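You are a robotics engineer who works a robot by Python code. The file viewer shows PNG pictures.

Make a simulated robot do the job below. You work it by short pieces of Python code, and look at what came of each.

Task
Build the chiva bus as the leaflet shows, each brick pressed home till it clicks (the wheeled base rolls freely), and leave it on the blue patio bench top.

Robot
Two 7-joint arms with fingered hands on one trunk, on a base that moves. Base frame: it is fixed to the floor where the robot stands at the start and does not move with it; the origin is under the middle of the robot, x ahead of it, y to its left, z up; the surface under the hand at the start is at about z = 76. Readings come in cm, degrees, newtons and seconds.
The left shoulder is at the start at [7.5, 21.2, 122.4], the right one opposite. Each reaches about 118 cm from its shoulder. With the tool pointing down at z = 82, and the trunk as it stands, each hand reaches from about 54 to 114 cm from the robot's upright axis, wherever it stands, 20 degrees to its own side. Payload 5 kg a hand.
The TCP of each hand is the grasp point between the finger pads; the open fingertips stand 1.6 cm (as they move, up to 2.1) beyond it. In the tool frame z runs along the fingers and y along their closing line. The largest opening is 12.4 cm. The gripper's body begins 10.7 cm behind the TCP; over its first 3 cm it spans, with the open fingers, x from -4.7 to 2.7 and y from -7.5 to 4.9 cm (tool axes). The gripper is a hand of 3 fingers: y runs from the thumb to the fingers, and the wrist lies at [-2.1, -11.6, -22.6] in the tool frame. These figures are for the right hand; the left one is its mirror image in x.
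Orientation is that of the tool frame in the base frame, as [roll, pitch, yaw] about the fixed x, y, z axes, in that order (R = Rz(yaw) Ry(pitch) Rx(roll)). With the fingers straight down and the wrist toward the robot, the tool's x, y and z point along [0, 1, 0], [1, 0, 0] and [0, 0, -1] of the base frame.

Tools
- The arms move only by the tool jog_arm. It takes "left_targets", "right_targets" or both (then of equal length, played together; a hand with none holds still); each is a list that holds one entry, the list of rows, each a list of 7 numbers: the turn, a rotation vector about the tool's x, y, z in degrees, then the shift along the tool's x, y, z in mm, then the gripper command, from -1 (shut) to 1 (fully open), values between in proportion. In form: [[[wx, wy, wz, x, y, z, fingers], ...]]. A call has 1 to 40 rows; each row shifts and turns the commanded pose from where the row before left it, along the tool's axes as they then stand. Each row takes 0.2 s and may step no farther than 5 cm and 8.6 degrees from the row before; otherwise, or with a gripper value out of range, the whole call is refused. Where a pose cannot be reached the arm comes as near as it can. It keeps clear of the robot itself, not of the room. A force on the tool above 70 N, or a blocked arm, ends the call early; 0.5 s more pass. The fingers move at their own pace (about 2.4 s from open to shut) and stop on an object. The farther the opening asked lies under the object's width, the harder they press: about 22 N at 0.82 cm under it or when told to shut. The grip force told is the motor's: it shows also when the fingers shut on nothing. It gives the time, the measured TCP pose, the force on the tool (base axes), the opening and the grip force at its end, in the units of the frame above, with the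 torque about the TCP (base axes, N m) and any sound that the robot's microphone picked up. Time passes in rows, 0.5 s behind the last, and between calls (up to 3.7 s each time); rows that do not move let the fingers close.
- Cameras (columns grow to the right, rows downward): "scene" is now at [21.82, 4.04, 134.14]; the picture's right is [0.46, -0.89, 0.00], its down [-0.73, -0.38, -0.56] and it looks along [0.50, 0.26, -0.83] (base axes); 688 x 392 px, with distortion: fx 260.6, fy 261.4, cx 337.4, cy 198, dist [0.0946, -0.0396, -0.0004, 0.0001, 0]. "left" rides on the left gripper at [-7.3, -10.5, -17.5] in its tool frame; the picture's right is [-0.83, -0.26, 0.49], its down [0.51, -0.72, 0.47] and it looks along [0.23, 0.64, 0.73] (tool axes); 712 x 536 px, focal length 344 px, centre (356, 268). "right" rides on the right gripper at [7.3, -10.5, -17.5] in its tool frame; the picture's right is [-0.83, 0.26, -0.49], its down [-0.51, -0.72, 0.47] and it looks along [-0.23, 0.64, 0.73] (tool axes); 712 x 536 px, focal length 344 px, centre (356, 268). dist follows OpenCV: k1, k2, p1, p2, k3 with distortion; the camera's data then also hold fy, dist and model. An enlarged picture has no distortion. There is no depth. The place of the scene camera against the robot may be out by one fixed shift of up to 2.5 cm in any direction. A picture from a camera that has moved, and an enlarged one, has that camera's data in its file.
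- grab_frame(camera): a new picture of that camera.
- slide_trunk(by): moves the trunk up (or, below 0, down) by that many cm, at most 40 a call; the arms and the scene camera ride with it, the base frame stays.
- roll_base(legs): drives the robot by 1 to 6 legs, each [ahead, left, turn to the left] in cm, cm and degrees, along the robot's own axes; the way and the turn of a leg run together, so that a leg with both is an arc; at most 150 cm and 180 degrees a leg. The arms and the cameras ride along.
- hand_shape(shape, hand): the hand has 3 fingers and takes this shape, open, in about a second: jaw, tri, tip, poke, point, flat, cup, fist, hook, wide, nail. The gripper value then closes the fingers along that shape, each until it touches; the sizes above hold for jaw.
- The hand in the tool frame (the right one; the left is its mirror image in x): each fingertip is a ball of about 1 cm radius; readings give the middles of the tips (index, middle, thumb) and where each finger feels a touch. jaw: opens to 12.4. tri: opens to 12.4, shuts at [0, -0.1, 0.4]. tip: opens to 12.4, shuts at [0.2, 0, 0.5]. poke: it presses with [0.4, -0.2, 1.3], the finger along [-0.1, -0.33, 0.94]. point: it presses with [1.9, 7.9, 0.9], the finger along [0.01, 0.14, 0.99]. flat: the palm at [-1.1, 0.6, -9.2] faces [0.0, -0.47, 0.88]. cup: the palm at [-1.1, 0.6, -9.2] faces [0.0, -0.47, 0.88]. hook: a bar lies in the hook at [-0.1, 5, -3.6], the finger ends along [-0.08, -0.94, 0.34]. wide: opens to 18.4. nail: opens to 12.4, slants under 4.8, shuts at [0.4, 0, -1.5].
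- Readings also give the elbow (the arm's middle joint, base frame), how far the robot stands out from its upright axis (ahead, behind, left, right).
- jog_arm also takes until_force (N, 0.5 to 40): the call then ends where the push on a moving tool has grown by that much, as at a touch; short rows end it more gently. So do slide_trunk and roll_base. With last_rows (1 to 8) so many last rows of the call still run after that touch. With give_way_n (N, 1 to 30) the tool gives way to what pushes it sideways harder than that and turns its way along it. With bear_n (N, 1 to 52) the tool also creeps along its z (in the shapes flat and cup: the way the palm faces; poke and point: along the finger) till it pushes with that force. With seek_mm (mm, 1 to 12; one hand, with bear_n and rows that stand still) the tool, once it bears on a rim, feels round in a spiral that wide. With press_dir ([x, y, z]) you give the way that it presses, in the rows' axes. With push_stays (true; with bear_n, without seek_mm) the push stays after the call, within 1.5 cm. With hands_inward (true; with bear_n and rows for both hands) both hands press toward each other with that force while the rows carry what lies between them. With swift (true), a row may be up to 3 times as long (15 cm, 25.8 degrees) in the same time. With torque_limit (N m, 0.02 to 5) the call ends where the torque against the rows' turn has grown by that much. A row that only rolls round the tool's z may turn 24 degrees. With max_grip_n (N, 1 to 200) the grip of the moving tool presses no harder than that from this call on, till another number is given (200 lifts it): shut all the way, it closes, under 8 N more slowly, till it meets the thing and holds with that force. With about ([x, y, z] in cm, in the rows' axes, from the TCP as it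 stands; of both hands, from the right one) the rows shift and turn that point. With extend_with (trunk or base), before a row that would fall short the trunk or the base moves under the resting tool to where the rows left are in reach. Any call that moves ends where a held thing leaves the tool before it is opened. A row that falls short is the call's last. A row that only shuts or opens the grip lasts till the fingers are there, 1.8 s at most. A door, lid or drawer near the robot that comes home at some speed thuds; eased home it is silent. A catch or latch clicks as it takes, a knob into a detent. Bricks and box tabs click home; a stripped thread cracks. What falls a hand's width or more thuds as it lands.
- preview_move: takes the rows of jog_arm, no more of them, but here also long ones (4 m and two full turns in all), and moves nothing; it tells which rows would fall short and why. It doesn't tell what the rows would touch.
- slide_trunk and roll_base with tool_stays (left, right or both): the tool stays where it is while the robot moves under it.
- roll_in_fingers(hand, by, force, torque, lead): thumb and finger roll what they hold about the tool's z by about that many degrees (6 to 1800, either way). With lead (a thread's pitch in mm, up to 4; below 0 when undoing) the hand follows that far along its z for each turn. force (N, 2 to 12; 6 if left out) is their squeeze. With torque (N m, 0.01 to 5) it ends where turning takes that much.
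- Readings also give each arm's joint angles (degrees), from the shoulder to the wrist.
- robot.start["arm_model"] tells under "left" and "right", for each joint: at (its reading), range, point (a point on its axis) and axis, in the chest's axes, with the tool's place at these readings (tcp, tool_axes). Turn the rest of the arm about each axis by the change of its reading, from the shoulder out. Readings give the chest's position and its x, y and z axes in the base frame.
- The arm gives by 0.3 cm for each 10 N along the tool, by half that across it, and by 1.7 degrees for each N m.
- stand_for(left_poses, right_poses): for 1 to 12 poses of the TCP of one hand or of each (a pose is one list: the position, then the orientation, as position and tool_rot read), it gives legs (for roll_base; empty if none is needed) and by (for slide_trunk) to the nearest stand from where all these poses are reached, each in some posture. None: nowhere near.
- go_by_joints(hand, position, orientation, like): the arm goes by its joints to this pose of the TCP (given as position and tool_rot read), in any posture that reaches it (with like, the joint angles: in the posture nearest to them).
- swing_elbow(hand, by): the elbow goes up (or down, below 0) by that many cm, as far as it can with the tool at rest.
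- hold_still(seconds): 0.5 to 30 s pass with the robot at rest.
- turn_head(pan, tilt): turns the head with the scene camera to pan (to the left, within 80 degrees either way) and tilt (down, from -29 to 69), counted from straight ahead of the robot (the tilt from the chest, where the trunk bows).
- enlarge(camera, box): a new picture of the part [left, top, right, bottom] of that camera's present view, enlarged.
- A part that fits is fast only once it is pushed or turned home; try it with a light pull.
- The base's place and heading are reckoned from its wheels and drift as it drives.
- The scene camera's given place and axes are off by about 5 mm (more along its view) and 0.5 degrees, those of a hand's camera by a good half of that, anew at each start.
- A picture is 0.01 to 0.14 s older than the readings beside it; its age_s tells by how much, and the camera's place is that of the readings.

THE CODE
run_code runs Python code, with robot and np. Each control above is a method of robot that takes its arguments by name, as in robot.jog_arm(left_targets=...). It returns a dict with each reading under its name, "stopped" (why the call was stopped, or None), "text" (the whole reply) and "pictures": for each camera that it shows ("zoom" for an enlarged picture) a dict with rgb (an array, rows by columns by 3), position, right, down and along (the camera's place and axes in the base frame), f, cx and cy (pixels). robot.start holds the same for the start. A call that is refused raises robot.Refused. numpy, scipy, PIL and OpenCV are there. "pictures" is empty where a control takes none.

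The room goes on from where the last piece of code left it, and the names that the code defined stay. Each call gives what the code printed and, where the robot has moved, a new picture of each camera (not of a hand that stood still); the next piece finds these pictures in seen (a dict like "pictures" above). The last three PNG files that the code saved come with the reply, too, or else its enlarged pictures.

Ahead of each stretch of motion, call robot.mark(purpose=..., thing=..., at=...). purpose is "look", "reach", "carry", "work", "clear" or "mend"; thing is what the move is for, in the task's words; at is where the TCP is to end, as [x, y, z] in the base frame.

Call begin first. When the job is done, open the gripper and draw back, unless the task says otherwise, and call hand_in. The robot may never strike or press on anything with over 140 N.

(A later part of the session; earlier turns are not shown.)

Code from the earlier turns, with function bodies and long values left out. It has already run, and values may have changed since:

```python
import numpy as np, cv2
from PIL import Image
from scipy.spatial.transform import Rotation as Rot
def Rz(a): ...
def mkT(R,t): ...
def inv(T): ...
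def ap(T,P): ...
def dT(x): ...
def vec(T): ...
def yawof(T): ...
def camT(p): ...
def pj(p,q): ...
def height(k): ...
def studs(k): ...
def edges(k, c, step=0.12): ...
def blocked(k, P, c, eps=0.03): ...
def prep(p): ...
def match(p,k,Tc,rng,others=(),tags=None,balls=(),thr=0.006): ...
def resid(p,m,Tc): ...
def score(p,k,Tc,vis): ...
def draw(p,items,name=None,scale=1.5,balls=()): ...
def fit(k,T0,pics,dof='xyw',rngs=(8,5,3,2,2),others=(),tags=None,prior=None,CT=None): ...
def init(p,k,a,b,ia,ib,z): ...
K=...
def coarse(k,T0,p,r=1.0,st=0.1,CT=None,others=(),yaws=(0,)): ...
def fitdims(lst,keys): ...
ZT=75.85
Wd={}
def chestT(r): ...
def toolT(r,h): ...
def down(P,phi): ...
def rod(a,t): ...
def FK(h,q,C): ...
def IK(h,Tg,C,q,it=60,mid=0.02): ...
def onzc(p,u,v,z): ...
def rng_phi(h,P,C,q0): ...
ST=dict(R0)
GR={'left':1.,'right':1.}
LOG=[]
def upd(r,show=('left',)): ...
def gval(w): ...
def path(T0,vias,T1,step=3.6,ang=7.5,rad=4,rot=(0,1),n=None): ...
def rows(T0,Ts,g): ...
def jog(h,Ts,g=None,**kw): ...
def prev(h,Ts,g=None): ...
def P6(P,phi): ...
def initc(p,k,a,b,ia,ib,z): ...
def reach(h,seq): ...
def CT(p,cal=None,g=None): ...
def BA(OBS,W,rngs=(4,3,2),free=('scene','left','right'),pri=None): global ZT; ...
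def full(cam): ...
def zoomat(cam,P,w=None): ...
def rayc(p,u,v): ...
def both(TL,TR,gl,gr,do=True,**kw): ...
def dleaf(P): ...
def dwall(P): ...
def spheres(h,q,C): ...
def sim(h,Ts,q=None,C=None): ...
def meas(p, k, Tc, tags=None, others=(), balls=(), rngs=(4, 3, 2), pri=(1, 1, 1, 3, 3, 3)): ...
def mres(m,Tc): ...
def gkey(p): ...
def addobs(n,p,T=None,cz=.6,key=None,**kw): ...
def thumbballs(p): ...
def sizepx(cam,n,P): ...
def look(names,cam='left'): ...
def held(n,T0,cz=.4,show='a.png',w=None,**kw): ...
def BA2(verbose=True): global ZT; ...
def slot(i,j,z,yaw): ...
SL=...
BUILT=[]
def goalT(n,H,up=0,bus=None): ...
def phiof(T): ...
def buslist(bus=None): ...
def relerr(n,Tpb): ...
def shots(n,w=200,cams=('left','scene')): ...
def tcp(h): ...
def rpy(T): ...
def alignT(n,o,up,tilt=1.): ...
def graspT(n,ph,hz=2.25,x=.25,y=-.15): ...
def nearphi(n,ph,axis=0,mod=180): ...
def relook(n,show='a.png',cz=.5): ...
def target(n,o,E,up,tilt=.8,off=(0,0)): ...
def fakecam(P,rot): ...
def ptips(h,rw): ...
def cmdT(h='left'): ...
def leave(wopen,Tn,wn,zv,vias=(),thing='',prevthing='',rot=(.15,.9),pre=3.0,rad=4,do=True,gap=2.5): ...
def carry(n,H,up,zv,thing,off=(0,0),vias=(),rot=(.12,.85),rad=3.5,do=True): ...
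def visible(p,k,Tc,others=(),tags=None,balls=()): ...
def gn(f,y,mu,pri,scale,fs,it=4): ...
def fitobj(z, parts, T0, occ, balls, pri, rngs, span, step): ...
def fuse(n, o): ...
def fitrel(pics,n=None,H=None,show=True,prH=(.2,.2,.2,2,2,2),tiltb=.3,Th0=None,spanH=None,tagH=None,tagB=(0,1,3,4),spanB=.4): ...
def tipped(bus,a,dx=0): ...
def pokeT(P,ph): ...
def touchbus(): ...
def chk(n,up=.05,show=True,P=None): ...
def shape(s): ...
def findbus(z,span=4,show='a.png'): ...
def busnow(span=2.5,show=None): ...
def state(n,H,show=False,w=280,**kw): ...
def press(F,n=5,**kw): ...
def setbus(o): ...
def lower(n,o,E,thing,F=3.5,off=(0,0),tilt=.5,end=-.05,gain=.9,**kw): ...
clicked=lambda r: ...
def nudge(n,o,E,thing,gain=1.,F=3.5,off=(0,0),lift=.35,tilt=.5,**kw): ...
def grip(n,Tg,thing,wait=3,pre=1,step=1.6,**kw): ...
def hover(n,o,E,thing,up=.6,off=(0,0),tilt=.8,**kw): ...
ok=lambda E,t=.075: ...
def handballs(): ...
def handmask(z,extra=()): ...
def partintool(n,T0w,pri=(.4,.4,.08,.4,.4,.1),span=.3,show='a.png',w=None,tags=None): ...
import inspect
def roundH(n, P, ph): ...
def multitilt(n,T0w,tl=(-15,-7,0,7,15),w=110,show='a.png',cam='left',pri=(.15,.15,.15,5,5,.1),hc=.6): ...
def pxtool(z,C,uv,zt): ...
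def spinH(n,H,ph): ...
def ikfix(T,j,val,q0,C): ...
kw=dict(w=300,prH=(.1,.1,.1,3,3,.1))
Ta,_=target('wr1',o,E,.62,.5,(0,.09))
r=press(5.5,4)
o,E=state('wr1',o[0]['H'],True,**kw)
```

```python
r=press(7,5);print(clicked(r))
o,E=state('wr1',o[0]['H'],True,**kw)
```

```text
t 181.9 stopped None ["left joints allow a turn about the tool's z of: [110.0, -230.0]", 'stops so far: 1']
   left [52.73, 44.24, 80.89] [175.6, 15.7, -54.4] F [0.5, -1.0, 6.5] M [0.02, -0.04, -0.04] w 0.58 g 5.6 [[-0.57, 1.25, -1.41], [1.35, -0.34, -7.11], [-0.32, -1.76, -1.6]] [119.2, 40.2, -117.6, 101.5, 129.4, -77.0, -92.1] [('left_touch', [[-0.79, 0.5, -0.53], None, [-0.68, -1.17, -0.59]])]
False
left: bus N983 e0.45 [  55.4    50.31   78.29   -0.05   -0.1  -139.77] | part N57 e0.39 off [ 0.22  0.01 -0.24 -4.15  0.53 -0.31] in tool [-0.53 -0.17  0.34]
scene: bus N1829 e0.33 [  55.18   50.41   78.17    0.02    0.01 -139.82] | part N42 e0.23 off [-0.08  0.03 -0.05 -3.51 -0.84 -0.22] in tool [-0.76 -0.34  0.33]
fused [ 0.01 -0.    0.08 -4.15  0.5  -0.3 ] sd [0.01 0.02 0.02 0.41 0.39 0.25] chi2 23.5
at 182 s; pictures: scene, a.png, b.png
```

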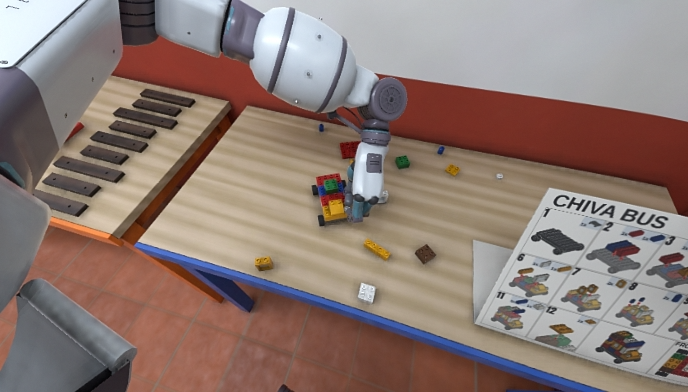

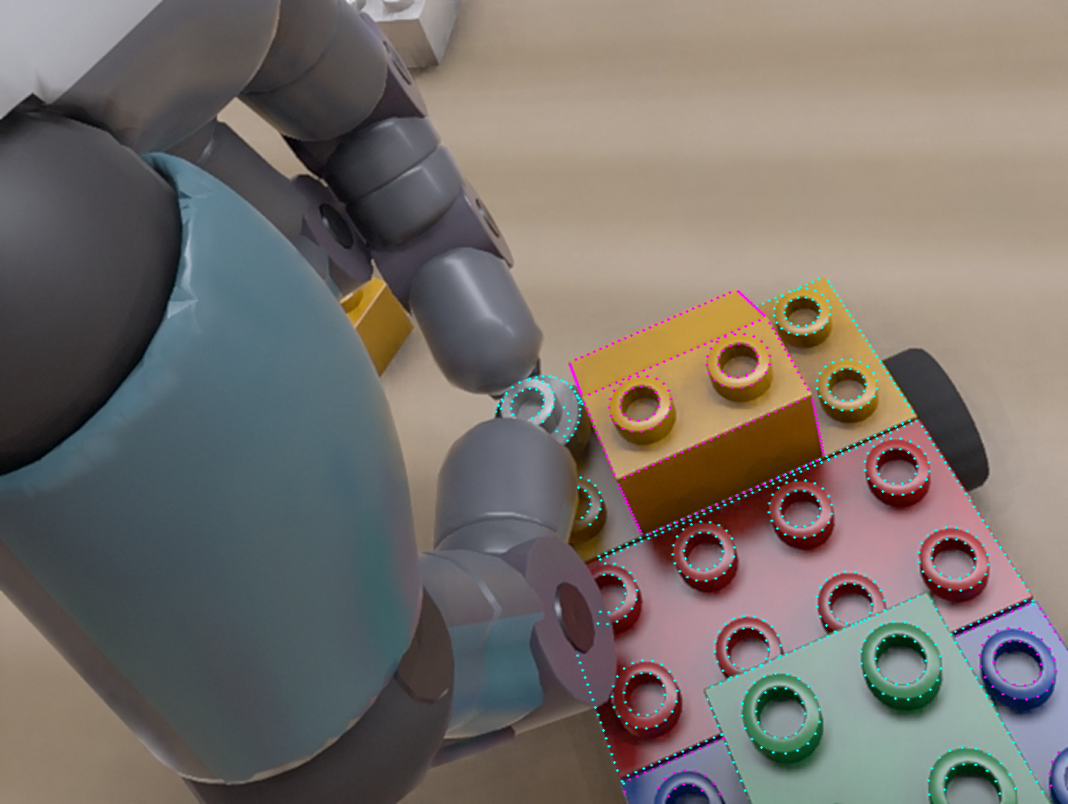

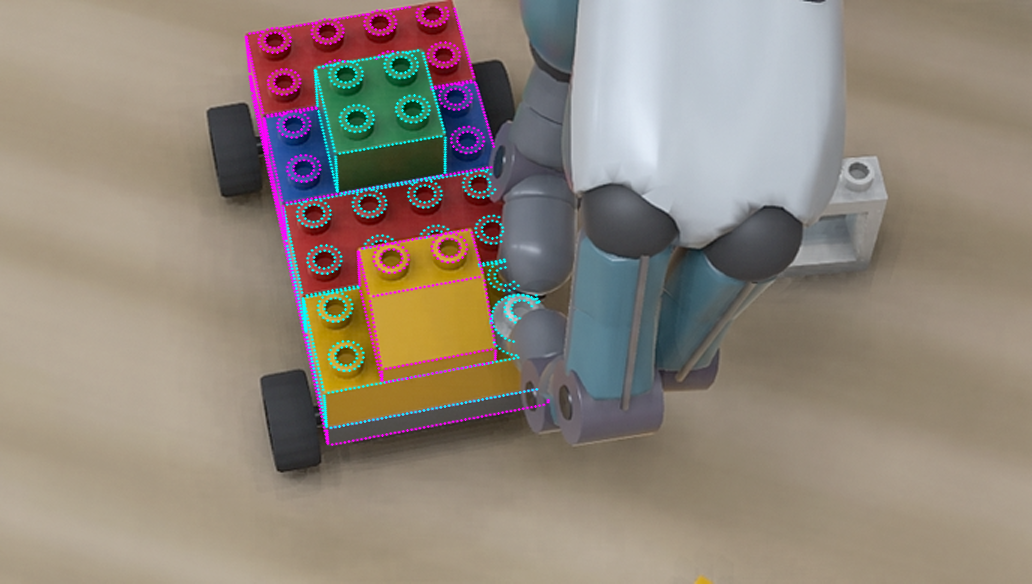

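```python
setbus(o);B=o[0]['bus'];c=ap(B,SL['wr1'][:3,3]+[0,0,.35]);T0=tcp('left')
def rotabout(T0,c,w,us):
    return [mkT(Rot.from_rotvec(w*u).as_matrix(),c-Rot.from_rotvec(w*u).as_matrix()@c)@T0 for u in us]
Ts=rotabout(T0,c,B[:3,0]*np.radians(10),(.15,.4,.65,.85,1,1,1))
print([ap(inv(B)@Ts[-1],t) for t in ST['left_fingertips']])
d=T0[:3,:3].T@[0,0,-1]
r=upd(robot.jog_arm(left_targets=[rows(T0,Ts,-1)],bear_n=7,press_dir=[float(a) for a in d]));print(clicked(r))
H2=multitilt('wr1',B@SL['wr1'],tl=(-4,0,4),show='c.png')
o,E=state('wr1',H2,True,**kw)
```

```text
[array([7.12, 2.55, 4.5 ]), array([5.37, 5.15, 9.88]), array([4.13, 3.03, 4.48])]
t 183.5 stopped None ["left joints allow a turn about the tool's z of: [110.0, -70.0]", 'stops so far: 1']
   left [52.56, 44.24, 80.87] [176.5, 5.8, -54.1] F [0.4, 0.3, 7.7] M [0.06, -0.01, -0.02] w 0.65 g 6.2 [[-0.57, 1.25, -1.41], [1.35, -0.34, -7.11], [-0.3, -1.62, -1.64]] [118.4, 45.4, -115.1, 106.2, 126.3, -71.3, -96.6] [('left_touch', [[-0.72, 0.59, -0.63], None, [-0.54, -1.2, -0.5]])]
False
0.34 4 4 40 0.32 [ 0.07 -0.   -0.17  1.63  2.4   0.03] [-0.62 -0.26  0.19]
0.33 0 4 41 0.35 [-0.03 -0.05 -0.06  0.83  3.06 -0.03] [-0.68 -0.34  0.07]
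0.33 0 0 39 0.32 [ 0.   -0.03 -0.1   1.05  2.8   0.  ] [-0.66 -0.31  0.11]
0.32 0 -4 42 0.45 [ 0.26  0.09 -0.39  3.5   0.15  0.12] [-0.5  -0.08  0.4 ]
left: bus N991 e0.45 [  55.39   50.37   78.26    0.04   -0.12 -139.83] | part N37 e0.21 off [ 0.14  0.08 -0.21  2.26  2.28  0.05] in tool [-0.6  -0.22  0.22]
scene: bus N1780 e0.34 [  55.12   50.35   78.17    0.      0.01 -139.8 ] | part N22 e0.31 off [-0.1   0.05 -0.13  1.86  1.41  0.02] in tool [-0.78 -0.23  0.27]
fused [-0.01  0.02  0.01  2.03  2.41  0.05] sd [0.01 0.02 0.02 0.46 0.41 0.25] chi2 10.8
at 184 s; pictures: scene, left, c.png, a.png, b.png
```

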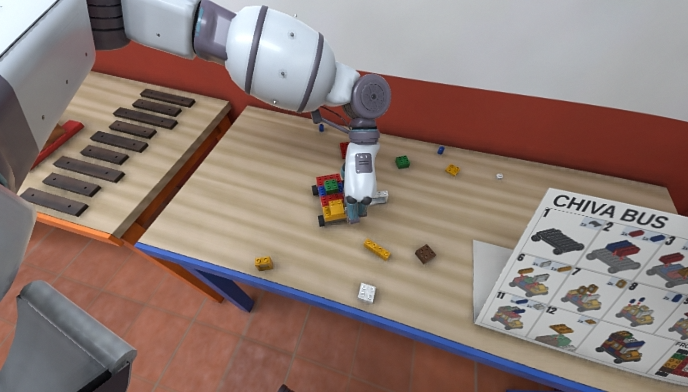

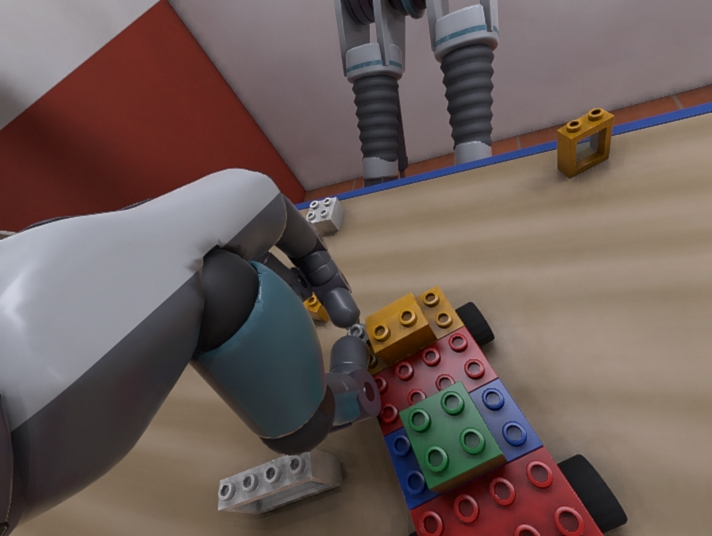

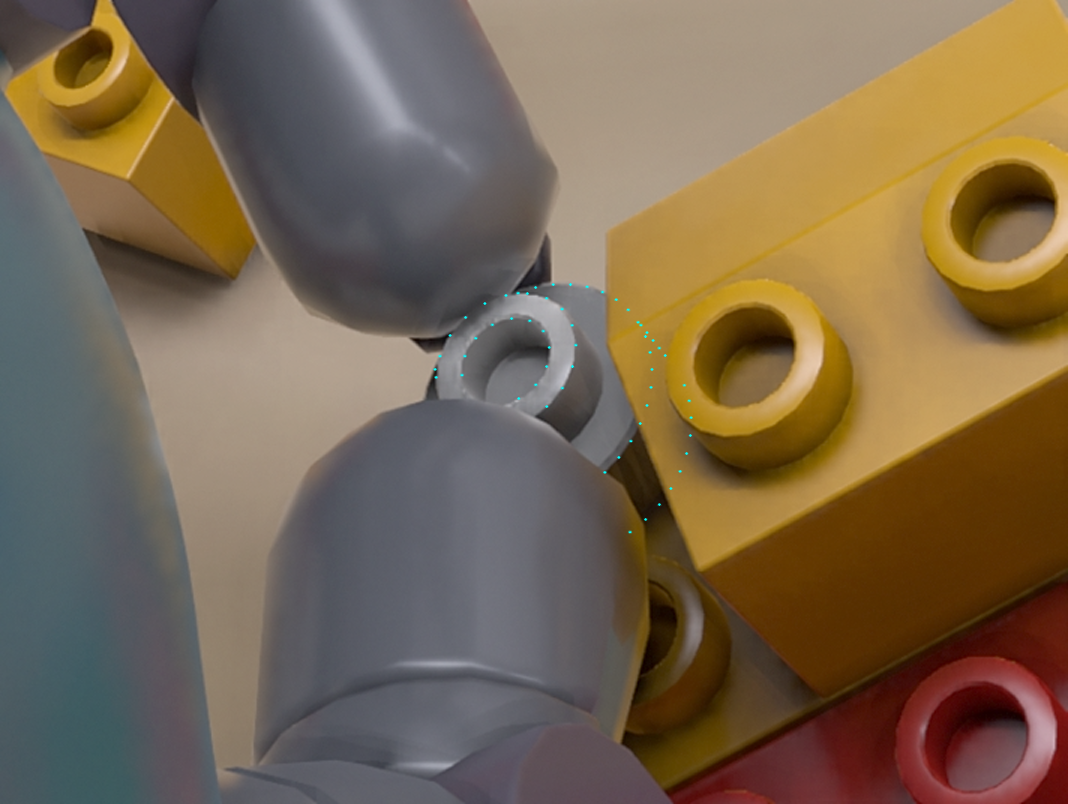

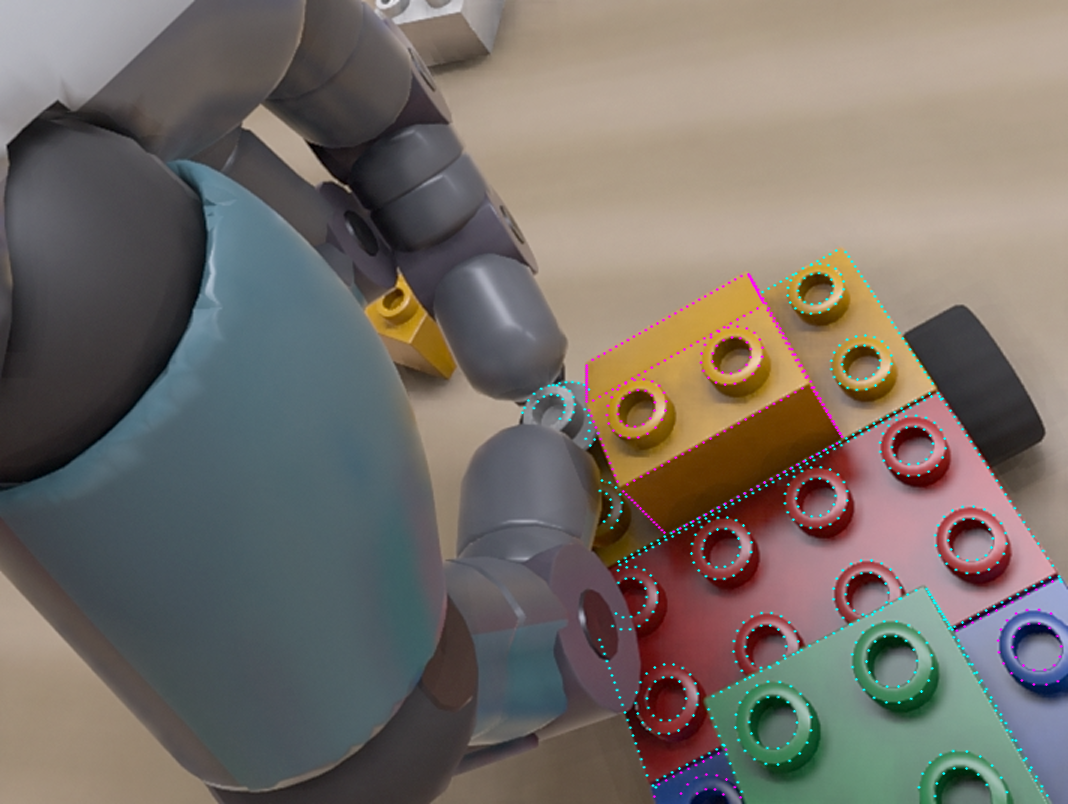

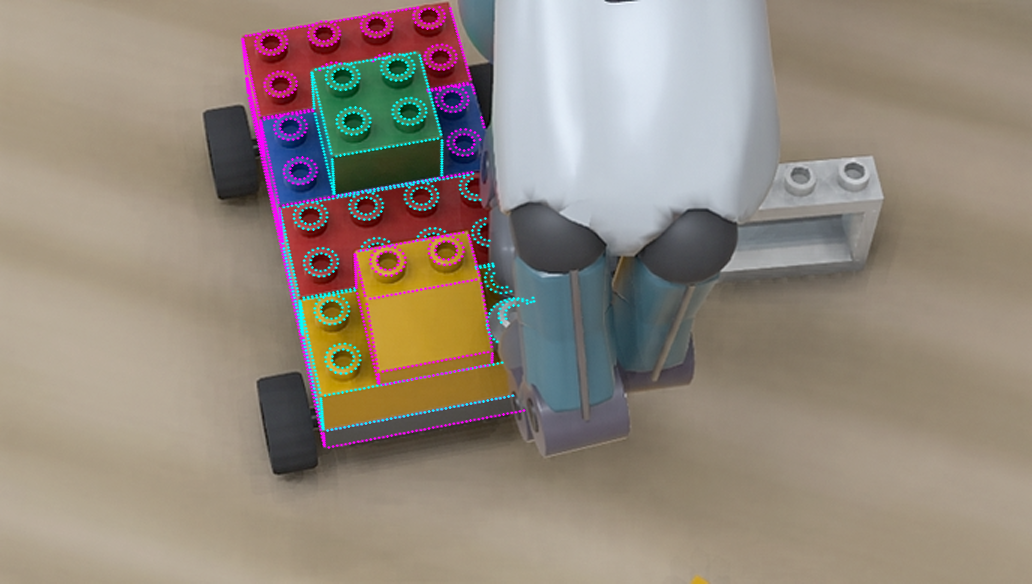

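```python
print([ (l['time'],[a for a in l['text'].split('\n') if 'heard' in a]) for l in LOG if 'heard' in l['text']])
setbus(o);B=Wd['bus'];Tm=tcp('left');Tc=cmdT();T0=Tc.copy();T0[:3,3]=Tm[:3,3]+[0,0,.02]
def overstud(n,B,dphi,roll,up,tip=(-.45,-.02,-1.4)):
    R=B[:3,:3]@Rot.from_rotvec(np.radians([roll,0,0])).as_matrix()@down([0,0,0],dphi)[:3,:3]
    P=ap(B@SL[n],[0,0,height(K[n])+.45+.88+up]);return mkT(R,P-R@np.array(tip))
T1=overstud('wr1',B,-11,-3,.35);print(rpy(T1),T1[:3,3]-Tm[:3,3])
Tu=T0.copy();Tu[2,3]+=.5
robot.mark(purpose='work',thing='white round plate',at=[float(a) for a in T1[:3,3]-[0,0,.35]])
r=upd(robot.jog_arm(left_targets=[rows(Tc,[T0,T0],[-1,gval(1.15)])]))
Ts=[Tu]+path(Tu,[],T1,n=3)+[T1,T1]
r=upd(robot.jog_arm(left_targets=[rows(T0,Ts,[gval(1.15)]*3+[-1]*3)]));GR['left']=-1.
o=chk('wr1',0.02);E=fuse('wr1',o)
print([ap(inv(o[0]['bus'])@tcp('left'),t) for t in ST['left_fingertips']])
```

```text
[(39.5, ['heard: click']), (54.8, ['heard: click']), (83.7, ['heard: click']), (108.2, ['heard: click']), (125.5, ['heard: click']), (148.2, ['heard: click'])]
  cmd-meas [-0.15  0.23 -0.48] [-0.19 -0.06  0.09] 6
[ 52.8   44.57  81.91 179.43   2.94 -60.83] [0.01 0.42 0.79]
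t 184.6 stopped None ["left joints allow a turn about the tool's z of: [110.0, -70.0]", 'stops so far: 1']
   left [52.84, 44.09, 81.12] [176.4, 5.7, -54.2] F [-0.4, -0.1, -0.6] M [-0.03, -0.05, -0.04] w 0.97 g 0.0 [[-0.64, 1.39, -1.42], [1.35, -0.34, -7.11], [-0.29, -1.81, -1.7]] [118.4, 45.3, -114.8, 106.0, 126.5, -71.5, -96.6] [('left_touch', [[-0.67, 0.81, -0.54], None, None])]
t 186.3 stopped None ["left joints allow a turn about the tool's z of: [110.0, -230.0]", 'stops so far: 1']
   left [52.84, 44.53, 81.88] [179.3, 2.7, -60.6] F [0.1, 0.7, -0.6] M [-0.01, 0.01, 0.0] w 0.36 g 0.1 [[-0.58, 1.34, -1.45], [1.31, -0.4, -5.79], [-0.32, -1.07, -1.69]] [119.3, 45.9, -114.1, 108.6, 122.7, -72.7, -100.0] []
left: bus N953 e0.43 [  55.82   50.56   78.18   -0.03   -0.01 -139.32] | part N19 e0.40 off [ 0.33 -0.11  0.78 -2.45 -1.48 -0.48] in tool [-0.62 -0.11  0.1 ]
scene: bus N1654 e0.31 [  55.43   50.57   78.23    0.05   -0.02 -139.32] | part N0 e9.00 off [ 0.2   0.07 -0.08 -0.05  0.02 -0.5 ] in tool [-0.63  0.05  0.92]
fused [ 0.33 -0.11  0.78 -2.48 -1.5  -0.48] sd [0.12 0.03 0.16 0.51 0.68 4.  ] chi2 3.7
[array([7.35, 2.12, 5.23]), array([6.01, 4.53, 9.46]), array([5.04, 2.86, 5.43])]
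at 186 s; pictures: scene, left, a.png, b.png
```

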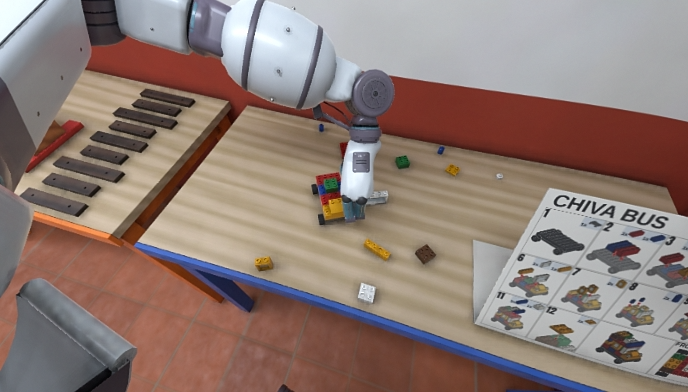

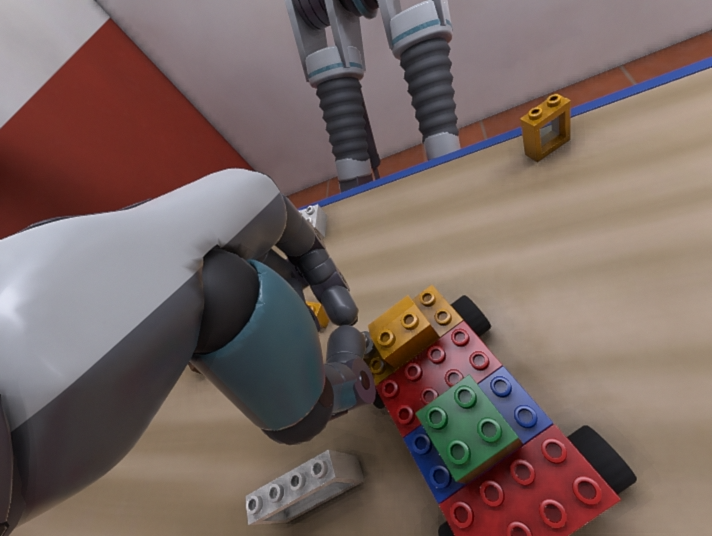

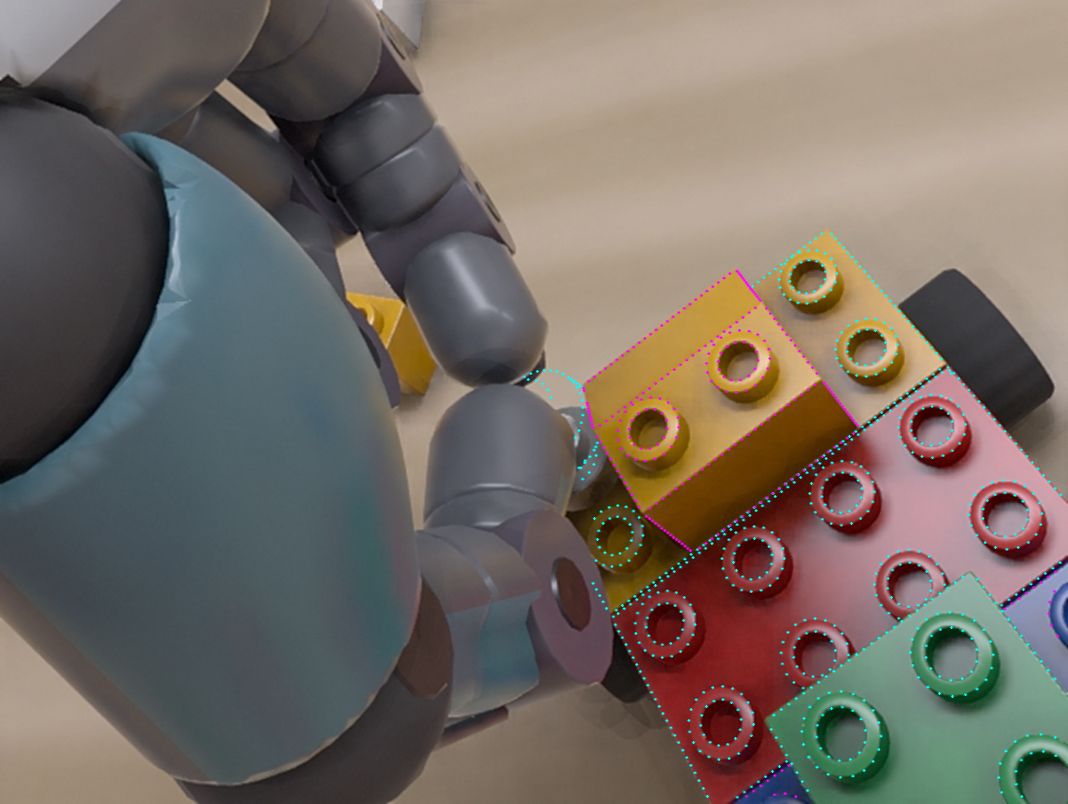

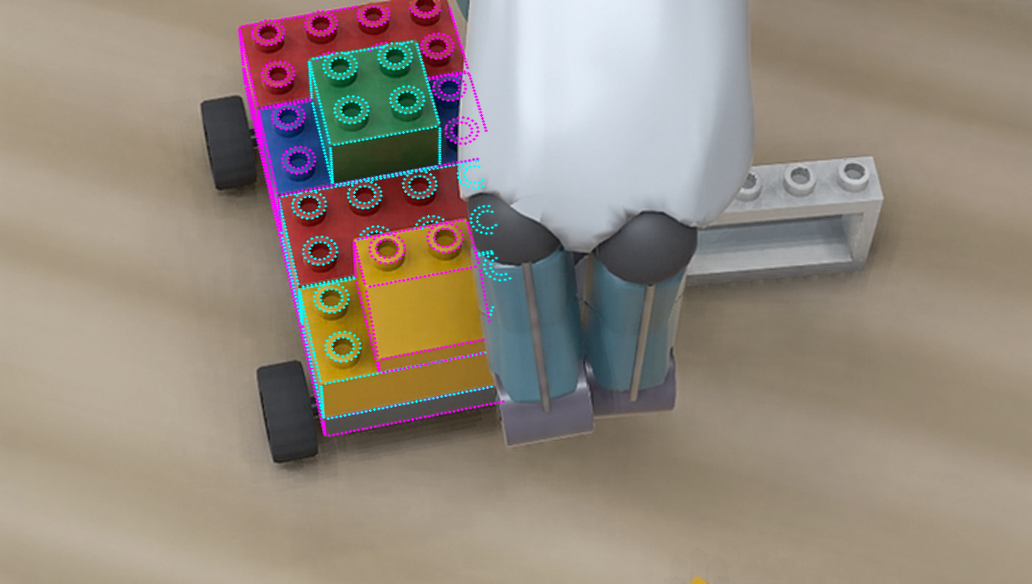

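```python
o=fitrel(shots('wr1',300),show=False);setbus(o);B=o[0]['bus']
r=upd(robot.grab_frame(camera='left'),()) if False else None
T0=tcp('left');t=np.array(ST['left_fingertips']);m=ap(inv(B)@T0,(t[0]+t[2])/2);print(m,rpy(B))
T1=T0.copy();T1[:3,3]+=B[:3,:3]@[5.68-m[0],2.43-m[1],0];T2=T1.copy();T2[2,3]-=.35
Ts=path(T0,[],T1,n=2)+[T1]+path(T1,[],T2,n=2)
jog('left',Ts,until_force=2.5)
o=fitrel(shots('wr1',300),show=True);setbus(o);B=o[0]['bus']
print([ap(inv(B)@tcp('left'),t) for t in ST['left_fingertips']],touchbus())
```

```text
left: bus N1065 e0.44 [  55.81   50.56   78.18   -0.05   -0.02 -139.33]
scene: bus N1659 e0.32 [  55.47   50.6    78.17    0.03    0.03 -139.36]
[6.2  2.49 5.33] [  55.81   50.56   78.18   -0.05   -0.02 -139.33]
t 188.1 stopped stopped in row 5 (left hand): the force on the tool changed by as much as was asked; the commanded pose now lies on the row's line, as far along as the tool got ["left joints allow a turn about the tool's z of: [110.0, -230.0]", 'stops so far: 1', "stopped in row 5 (left hand): the force on the tool changed by as much as was asked; the commanded pose now lies on the row's line, as far along as the tool got"]
   left [53.22, 44.89, 81.57] [179.3, 2.7, -60.6] F [-1.3, -0.4, 1.5] M [-0.01, -0.02, 0.01] w 0.01 g 6.3 [[-0.72, 0.91, -1.46], [1.16, -0.31, -7.07], [-0.24, -0.69, -1.73]] [120.6, 45.8, -115.4, 108.2, 123.5, -72.5, -101.0] []
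left: bus N1124 e0.45 [  55.57   50.52   78.23    0.04    0.06 -139.35]
scene: bus N1632 e0.33 [  55.49   50.61   78.15    0.05    0.05 -139.36]
[array([6.39, 1.99, 4.96]), array([ 5.54,  4.34, 10.46]), array([4.91, 2.79, 5.18])] [array([6.3 , 2.01, 4.12]), None, None]
at 188 s; pictures: scene, left, a.png, b.png
```

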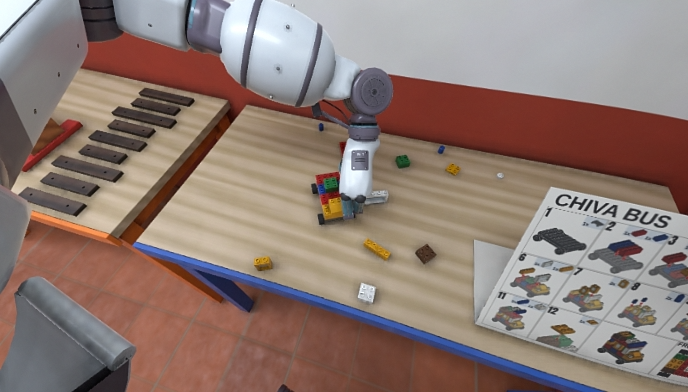

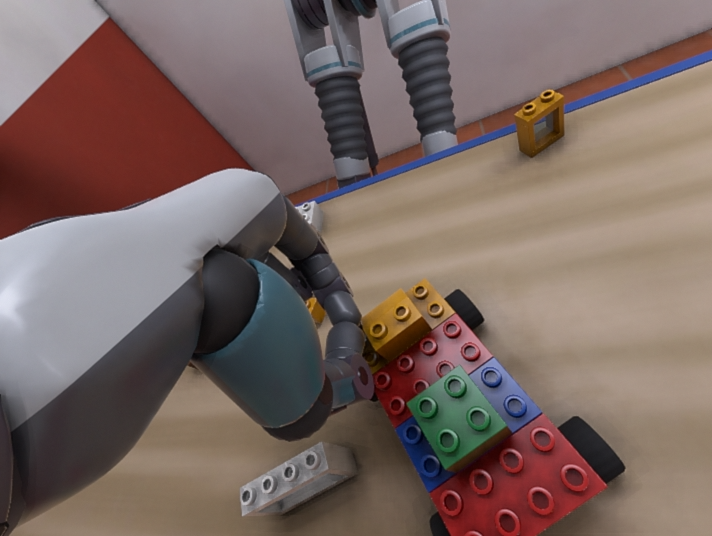

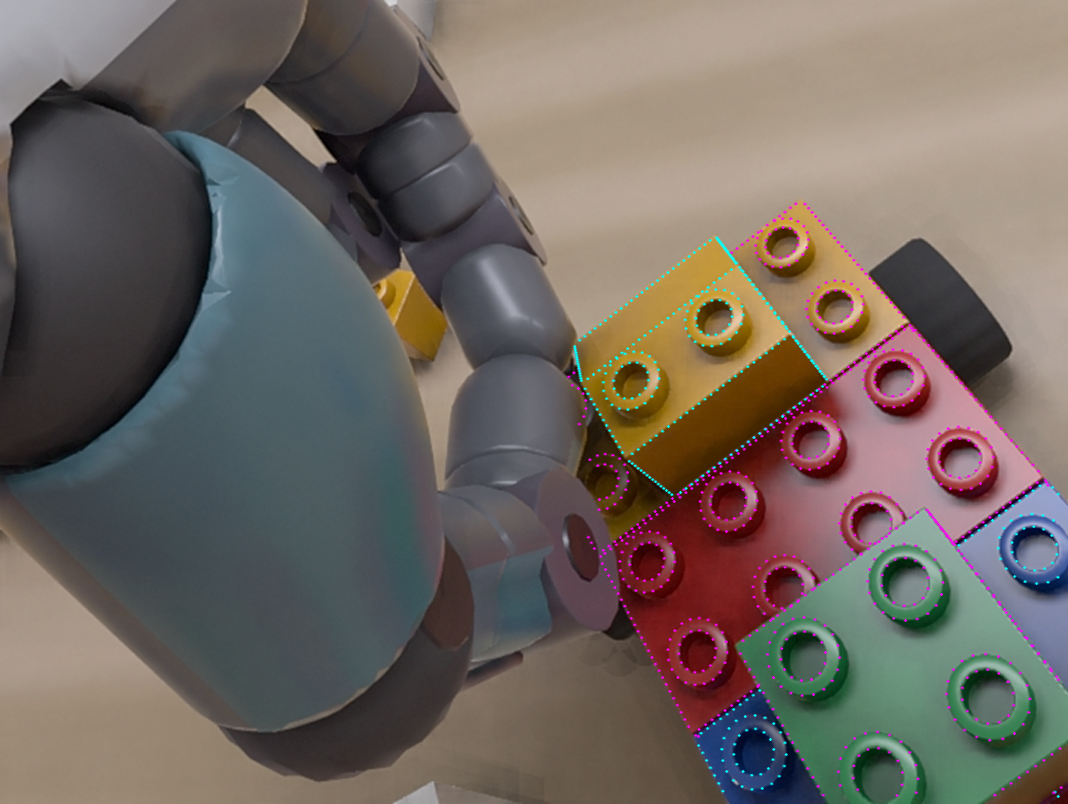

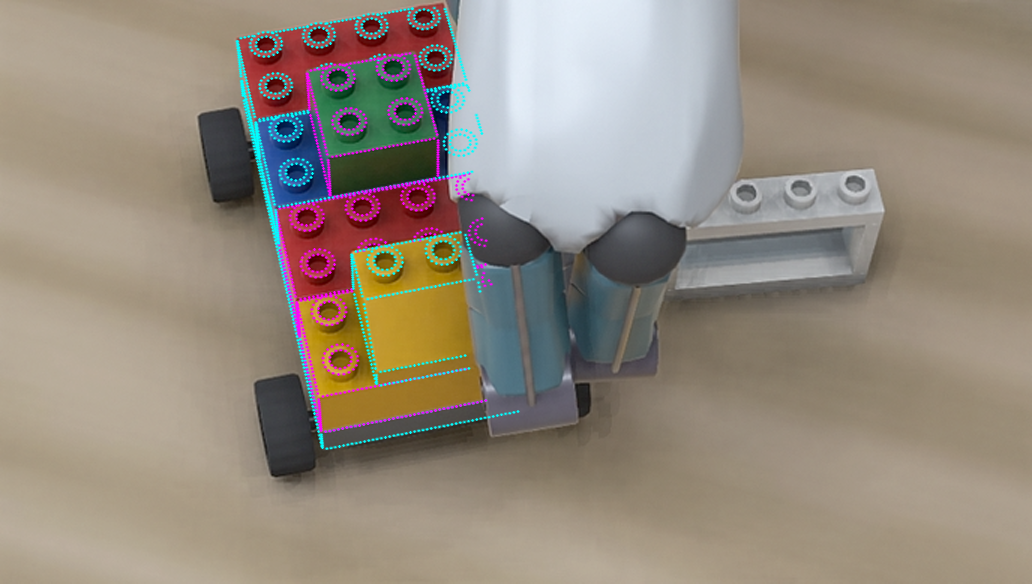

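```python
r=press(6.5,5);print(clicked(r))
o=fitrel(shots('wr1',300),show=True);setbus(o);B=o[0]['bus']
print([ap(inv(B)@tcp('left'),t) for t in ST['left_fingertips']],touchbus() if 'left_touch' in r else None)
```

```text
t 189.2 stopped None ["left joints allow a turn about the tool's z of: [110.0, -230.0]", 'heard: click', 'stops so far: 1']
   left [53.12, 44.82, 81.43] [179.2, 2.7, -60.7] F [0.2, -0.3, 5.7] M [0.01, 0.01, 0.0] w 0.01 g 6.0 [[-0.76, 0.83, -1.53], [1.27, -0.25, -7.06], [-0.24, -0.69, -1.73]] [120.4, 45.7, -115.3, 108.1, 123.4, -72.4, -101.0] []
True
left: bus N1092 e0.44 [  55.68   50.57   78.2     0.01   -0.11 -139.27]
scene: bus N1612 e0.33 [  55.47   50.59   78.15    0.      0.05 -139.36]
[array([6.32, 2.  , 4.92]), array([ 5.64,  4.46, 10.34]), array([4.93, 2.81, 5.08])] None
at 189 s; pictures: scene, a.png, b.png
```

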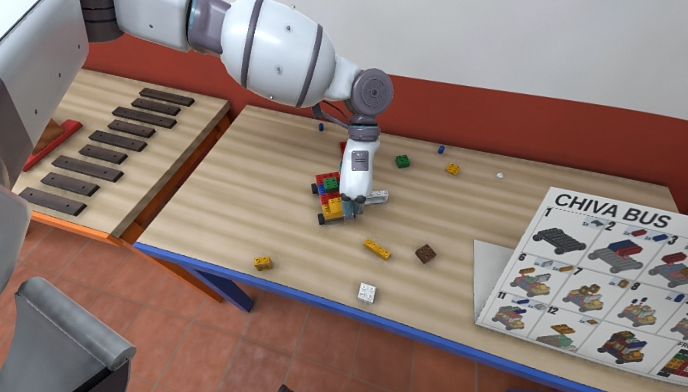

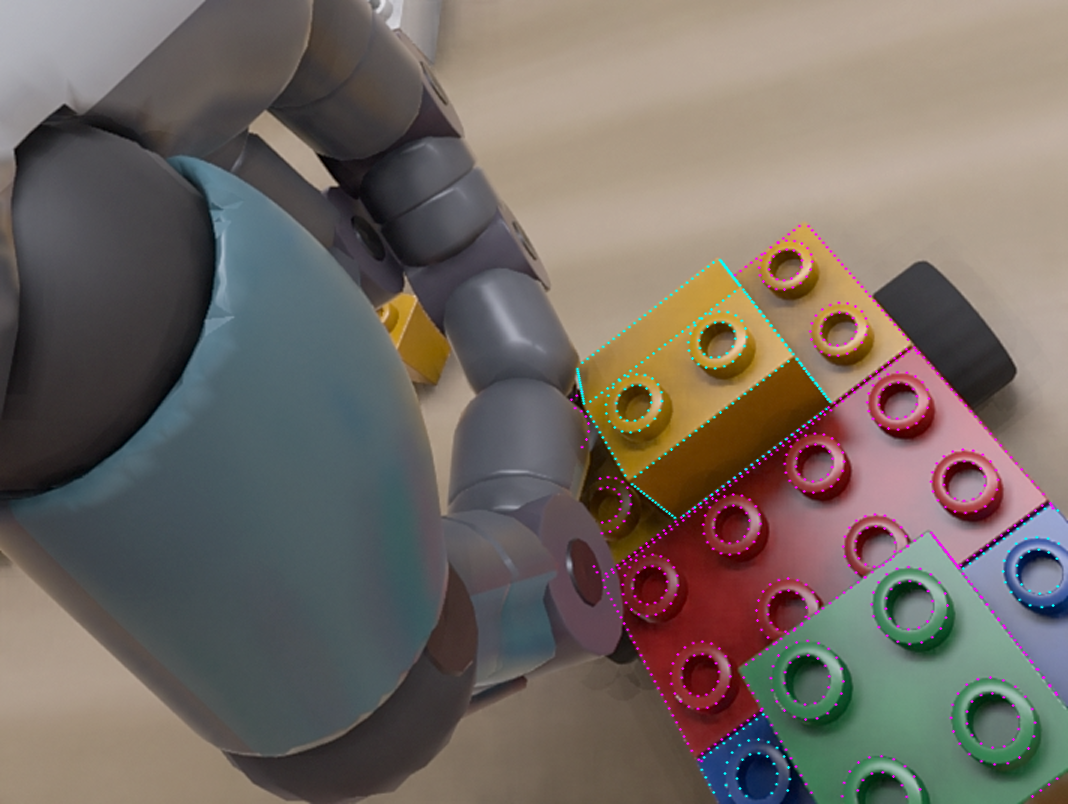

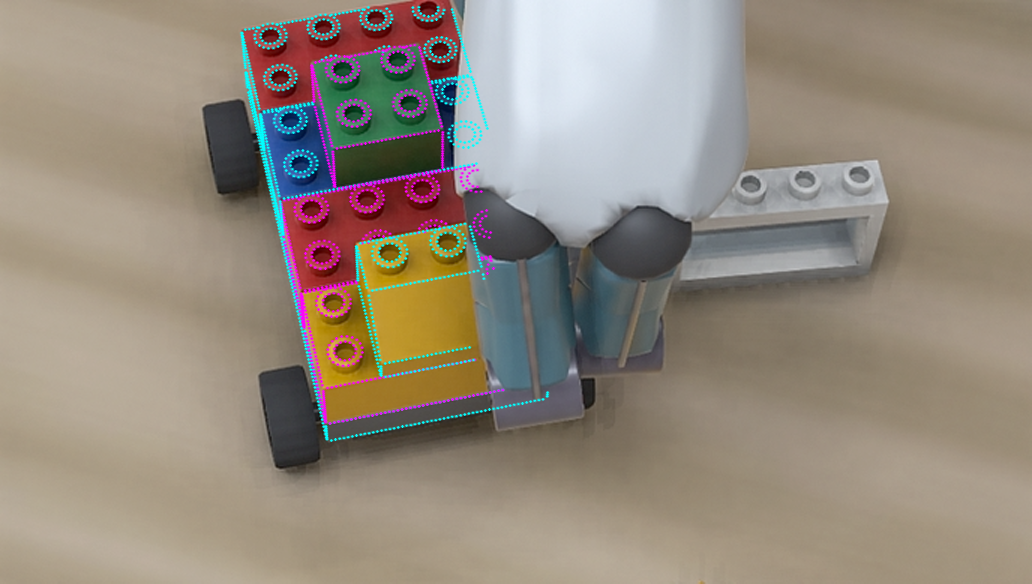

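```python
BUILT.append('wr1')
NP=np.array([-.52,-.25,-.33])
def nailT(P,ph,roll,h=.33):
    # roll>0: top of the hand toward tool -x
    R=down([0,0,0],ph)[:3,:3]@Rot.from_rotvec(np.radians([0,roll,0])).as_matrix()
    return mkT(R,np.array([P[0],P[1],ZT+h])-R@NP)
T=nailT(Wd['wr2'][:3,3],-60,14);print('top of hand dir',-T[:3,2],'tool x',T[:3,0])
for ph in(-45,-60,-75,-90,-105):
    Tg=nailT(Wd['wr2'][:3,3],ph,14);print(ph,end=' ');Tp=Tg.copy();Tp[2,3]+=2.5
    sim('left',path(tcp('left'),[np.r_[tcp('left')[:2,3],87],np.r_[Tp[:2,3],85]],Tp,rot=(.15,.9))+[Tg])
z=zoomat('scene',Wd['wr2'][:3,3],50);Image.fromarray(z['rgb']).save('a.png')
```

```text
top of hand dir [-0.21 -0.12  0.97] tool x [0.84 0.49 0.24]
-45 left leaf (7.2, 'cam', 16) wall (5.9, 'hand', 18) err 0.0 q [104.  11. -98.  74.  48. -47.  30.] elbow [ 53.94  56.41 109.89]
-60 left leaf (9.3, 'cam', 15) wall (6.0, 'hand', 16) err 0.0 q [ 106.   13. -100.   72.   62.  -38.    8.] elbow [ 54.04  57.37 110.81]
-75 left leaf (12.4, 'cam', 14) wall (6.0, 'palm', 15) err 0.0 q [105.  13. -97.  68.  81. -36. -23.] elbow [ 53.84  57.52 110.12]
-90 left leaf (16.0, 'palm', 9) wall (4.0, 'fore', 15) err 0.0 q [101.  12. -91.  62.  96. -43. -53.] elbow [ 53.36  56.54 107.91]
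-105 left leaf (16.2, 'palm', 8) wall (0.9, 'fore', 15) err 0.0 q [ 99.   9. -85.  54. 104. -53. -76.] elbow [ 53.2   54.01 106.57]
at 189 s; pictures: a.png
```

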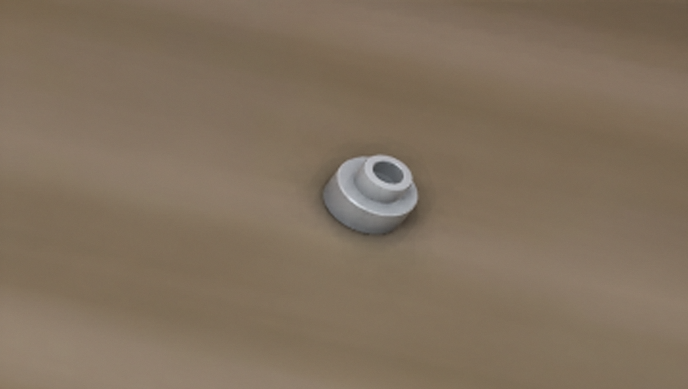

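```python
Tg=nailT(Wd['wr2'][:3,3],-75,14)
r=leave(0,Tg,1.7,86.5,thing='white round plate',pre=1.6)
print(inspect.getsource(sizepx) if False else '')
H0=partintool('wr2',Wd['wr2'],pri=(.5,.5,.05,.4,.4,.1),span=.6,w=140)
Tw=tcp('left')@H0;print(Tw[:3,3]-Wd['wr2'][:3,3])
z=zoomat('scene',Wd['wr2'][:3,3],60);Image.fromarray(z['rgb']).save('b.png')
```

```text
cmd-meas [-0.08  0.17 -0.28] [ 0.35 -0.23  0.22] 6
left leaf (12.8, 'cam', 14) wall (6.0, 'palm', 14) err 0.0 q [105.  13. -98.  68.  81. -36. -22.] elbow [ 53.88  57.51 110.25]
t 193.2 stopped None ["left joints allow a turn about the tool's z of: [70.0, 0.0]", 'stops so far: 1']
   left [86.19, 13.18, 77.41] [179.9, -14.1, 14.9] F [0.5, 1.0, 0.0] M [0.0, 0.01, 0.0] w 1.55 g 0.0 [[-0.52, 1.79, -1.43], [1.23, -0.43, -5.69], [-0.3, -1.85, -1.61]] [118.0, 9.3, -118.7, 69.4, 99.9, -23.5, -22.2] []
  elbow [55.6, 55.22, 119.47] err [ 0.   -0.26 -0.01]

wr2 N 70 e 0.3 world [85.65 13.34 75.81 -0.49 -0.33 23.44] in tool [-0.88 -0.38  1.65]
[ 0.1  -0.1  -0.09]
at 193 s; pictures: scene, left, a.png, b.png
```

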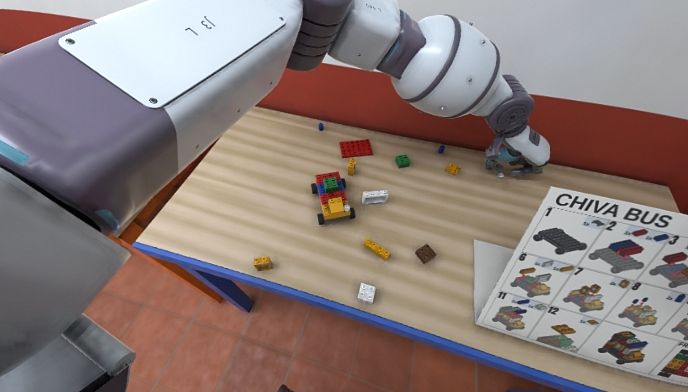

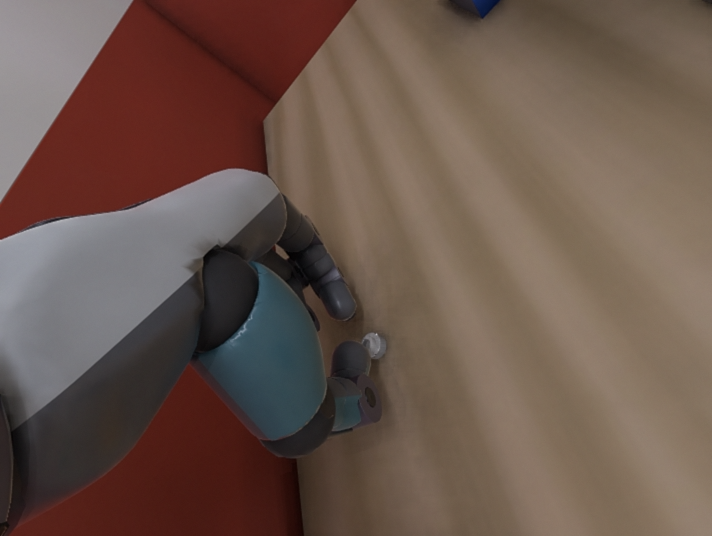

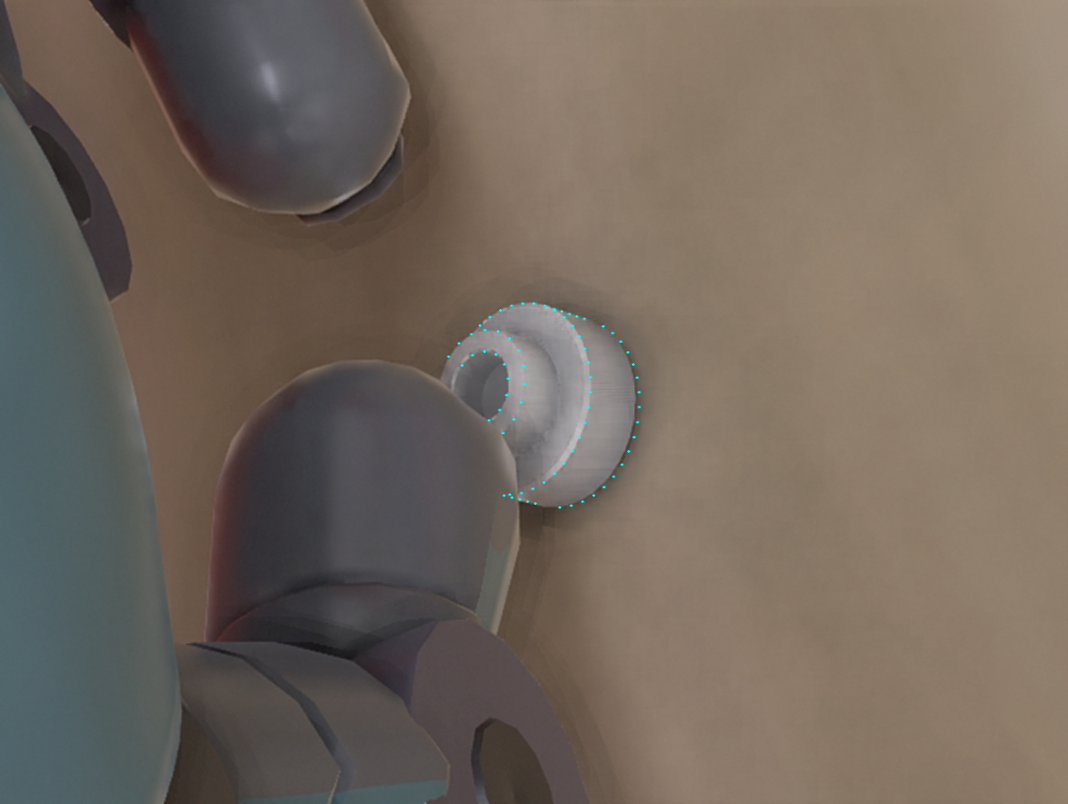

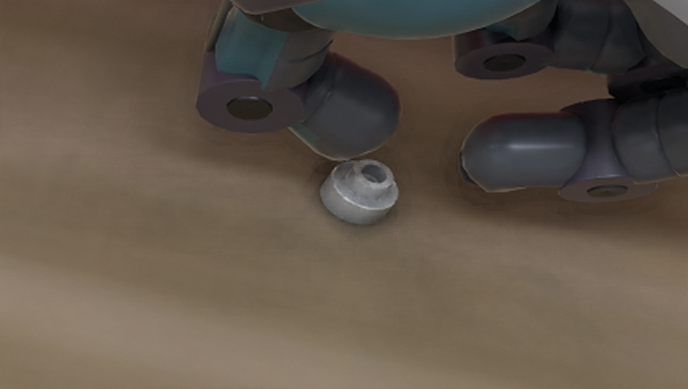

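```python
Cc=CT(zoomat('left',Tw[:3,3],140))[:3,3];d=Tw[:3,3]-Cc;Pp=Cc+d*(ZT-Cc[2])/d[2];print(Pp)
Wd['wr2'][:2,3]=Pp[:2];NP=np.array([-.5,-.17,-.33])
Tg=nailT(Pp,-75,14,h=.27)
r=grip('wr2',Tg,'white round plate',wait=5,pre=1,step=.9,max_grip_n=6)
H=multitilt('wr2',Wd['wr2'],tl=(-5,0,5))
print(rpy(tcp('left')@H),H[:3,3])
z=zoomat('scene',Wd['wr2'][:3,3],50);Image.fromarray(z['rgb']).save('b.png')
```

```text
[85.58 13.38 75.89]
t 195.7 stopped None ["left joints allow a turn about the tool's z of: [70.0, 0.0]", 'stops so far: 1']
   left [86.07, 13.56, 75.99] [-179.6, -14.1, 15.2] F [-0.1, 0.1, 0.3] M [0.02, 0.01, -0.05] w 0.78 g 5.8 [[-0.65, 1.36, -1.32], [1.24, -0.38, -6.79], [-0.28, -1.6, -1.71]] [117.0, 9.1, -119.2, 68.7, 98.9, -23.1, -21.4] [('left_touch', [[-0.45, 0.57, -0.68], None, [-0.42, -0.89, -0.71]])]
0.36 0 0 48 0.27 [ -4.26  50.25  -5.36   0.31   0.86 162.7 ] [-0.51 -0.02  0.25]
0.36 5 -5 39 0.4 [ -4.3   50.32  -5.37   4.07   0.58 162.58] [-0.45  0.02  0.28]
0.36 -5 -5 44 0.37 [ -4.26  50.26  -5.26   3.35  -4.86 162.59] [-0.48 -0.01  0.16]
0.36 -5 0 46 0.37 [ -4.25  50.2   -5.2    4.44  -3.56 162.76] [-0.5  -0.06  0.09]
[85.88 13.43 75.73  0.58 -0.02 23.43] [-0.51 -0.02  0.25]
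at 196 s; pictures: scene, left, a.png, b.png
```

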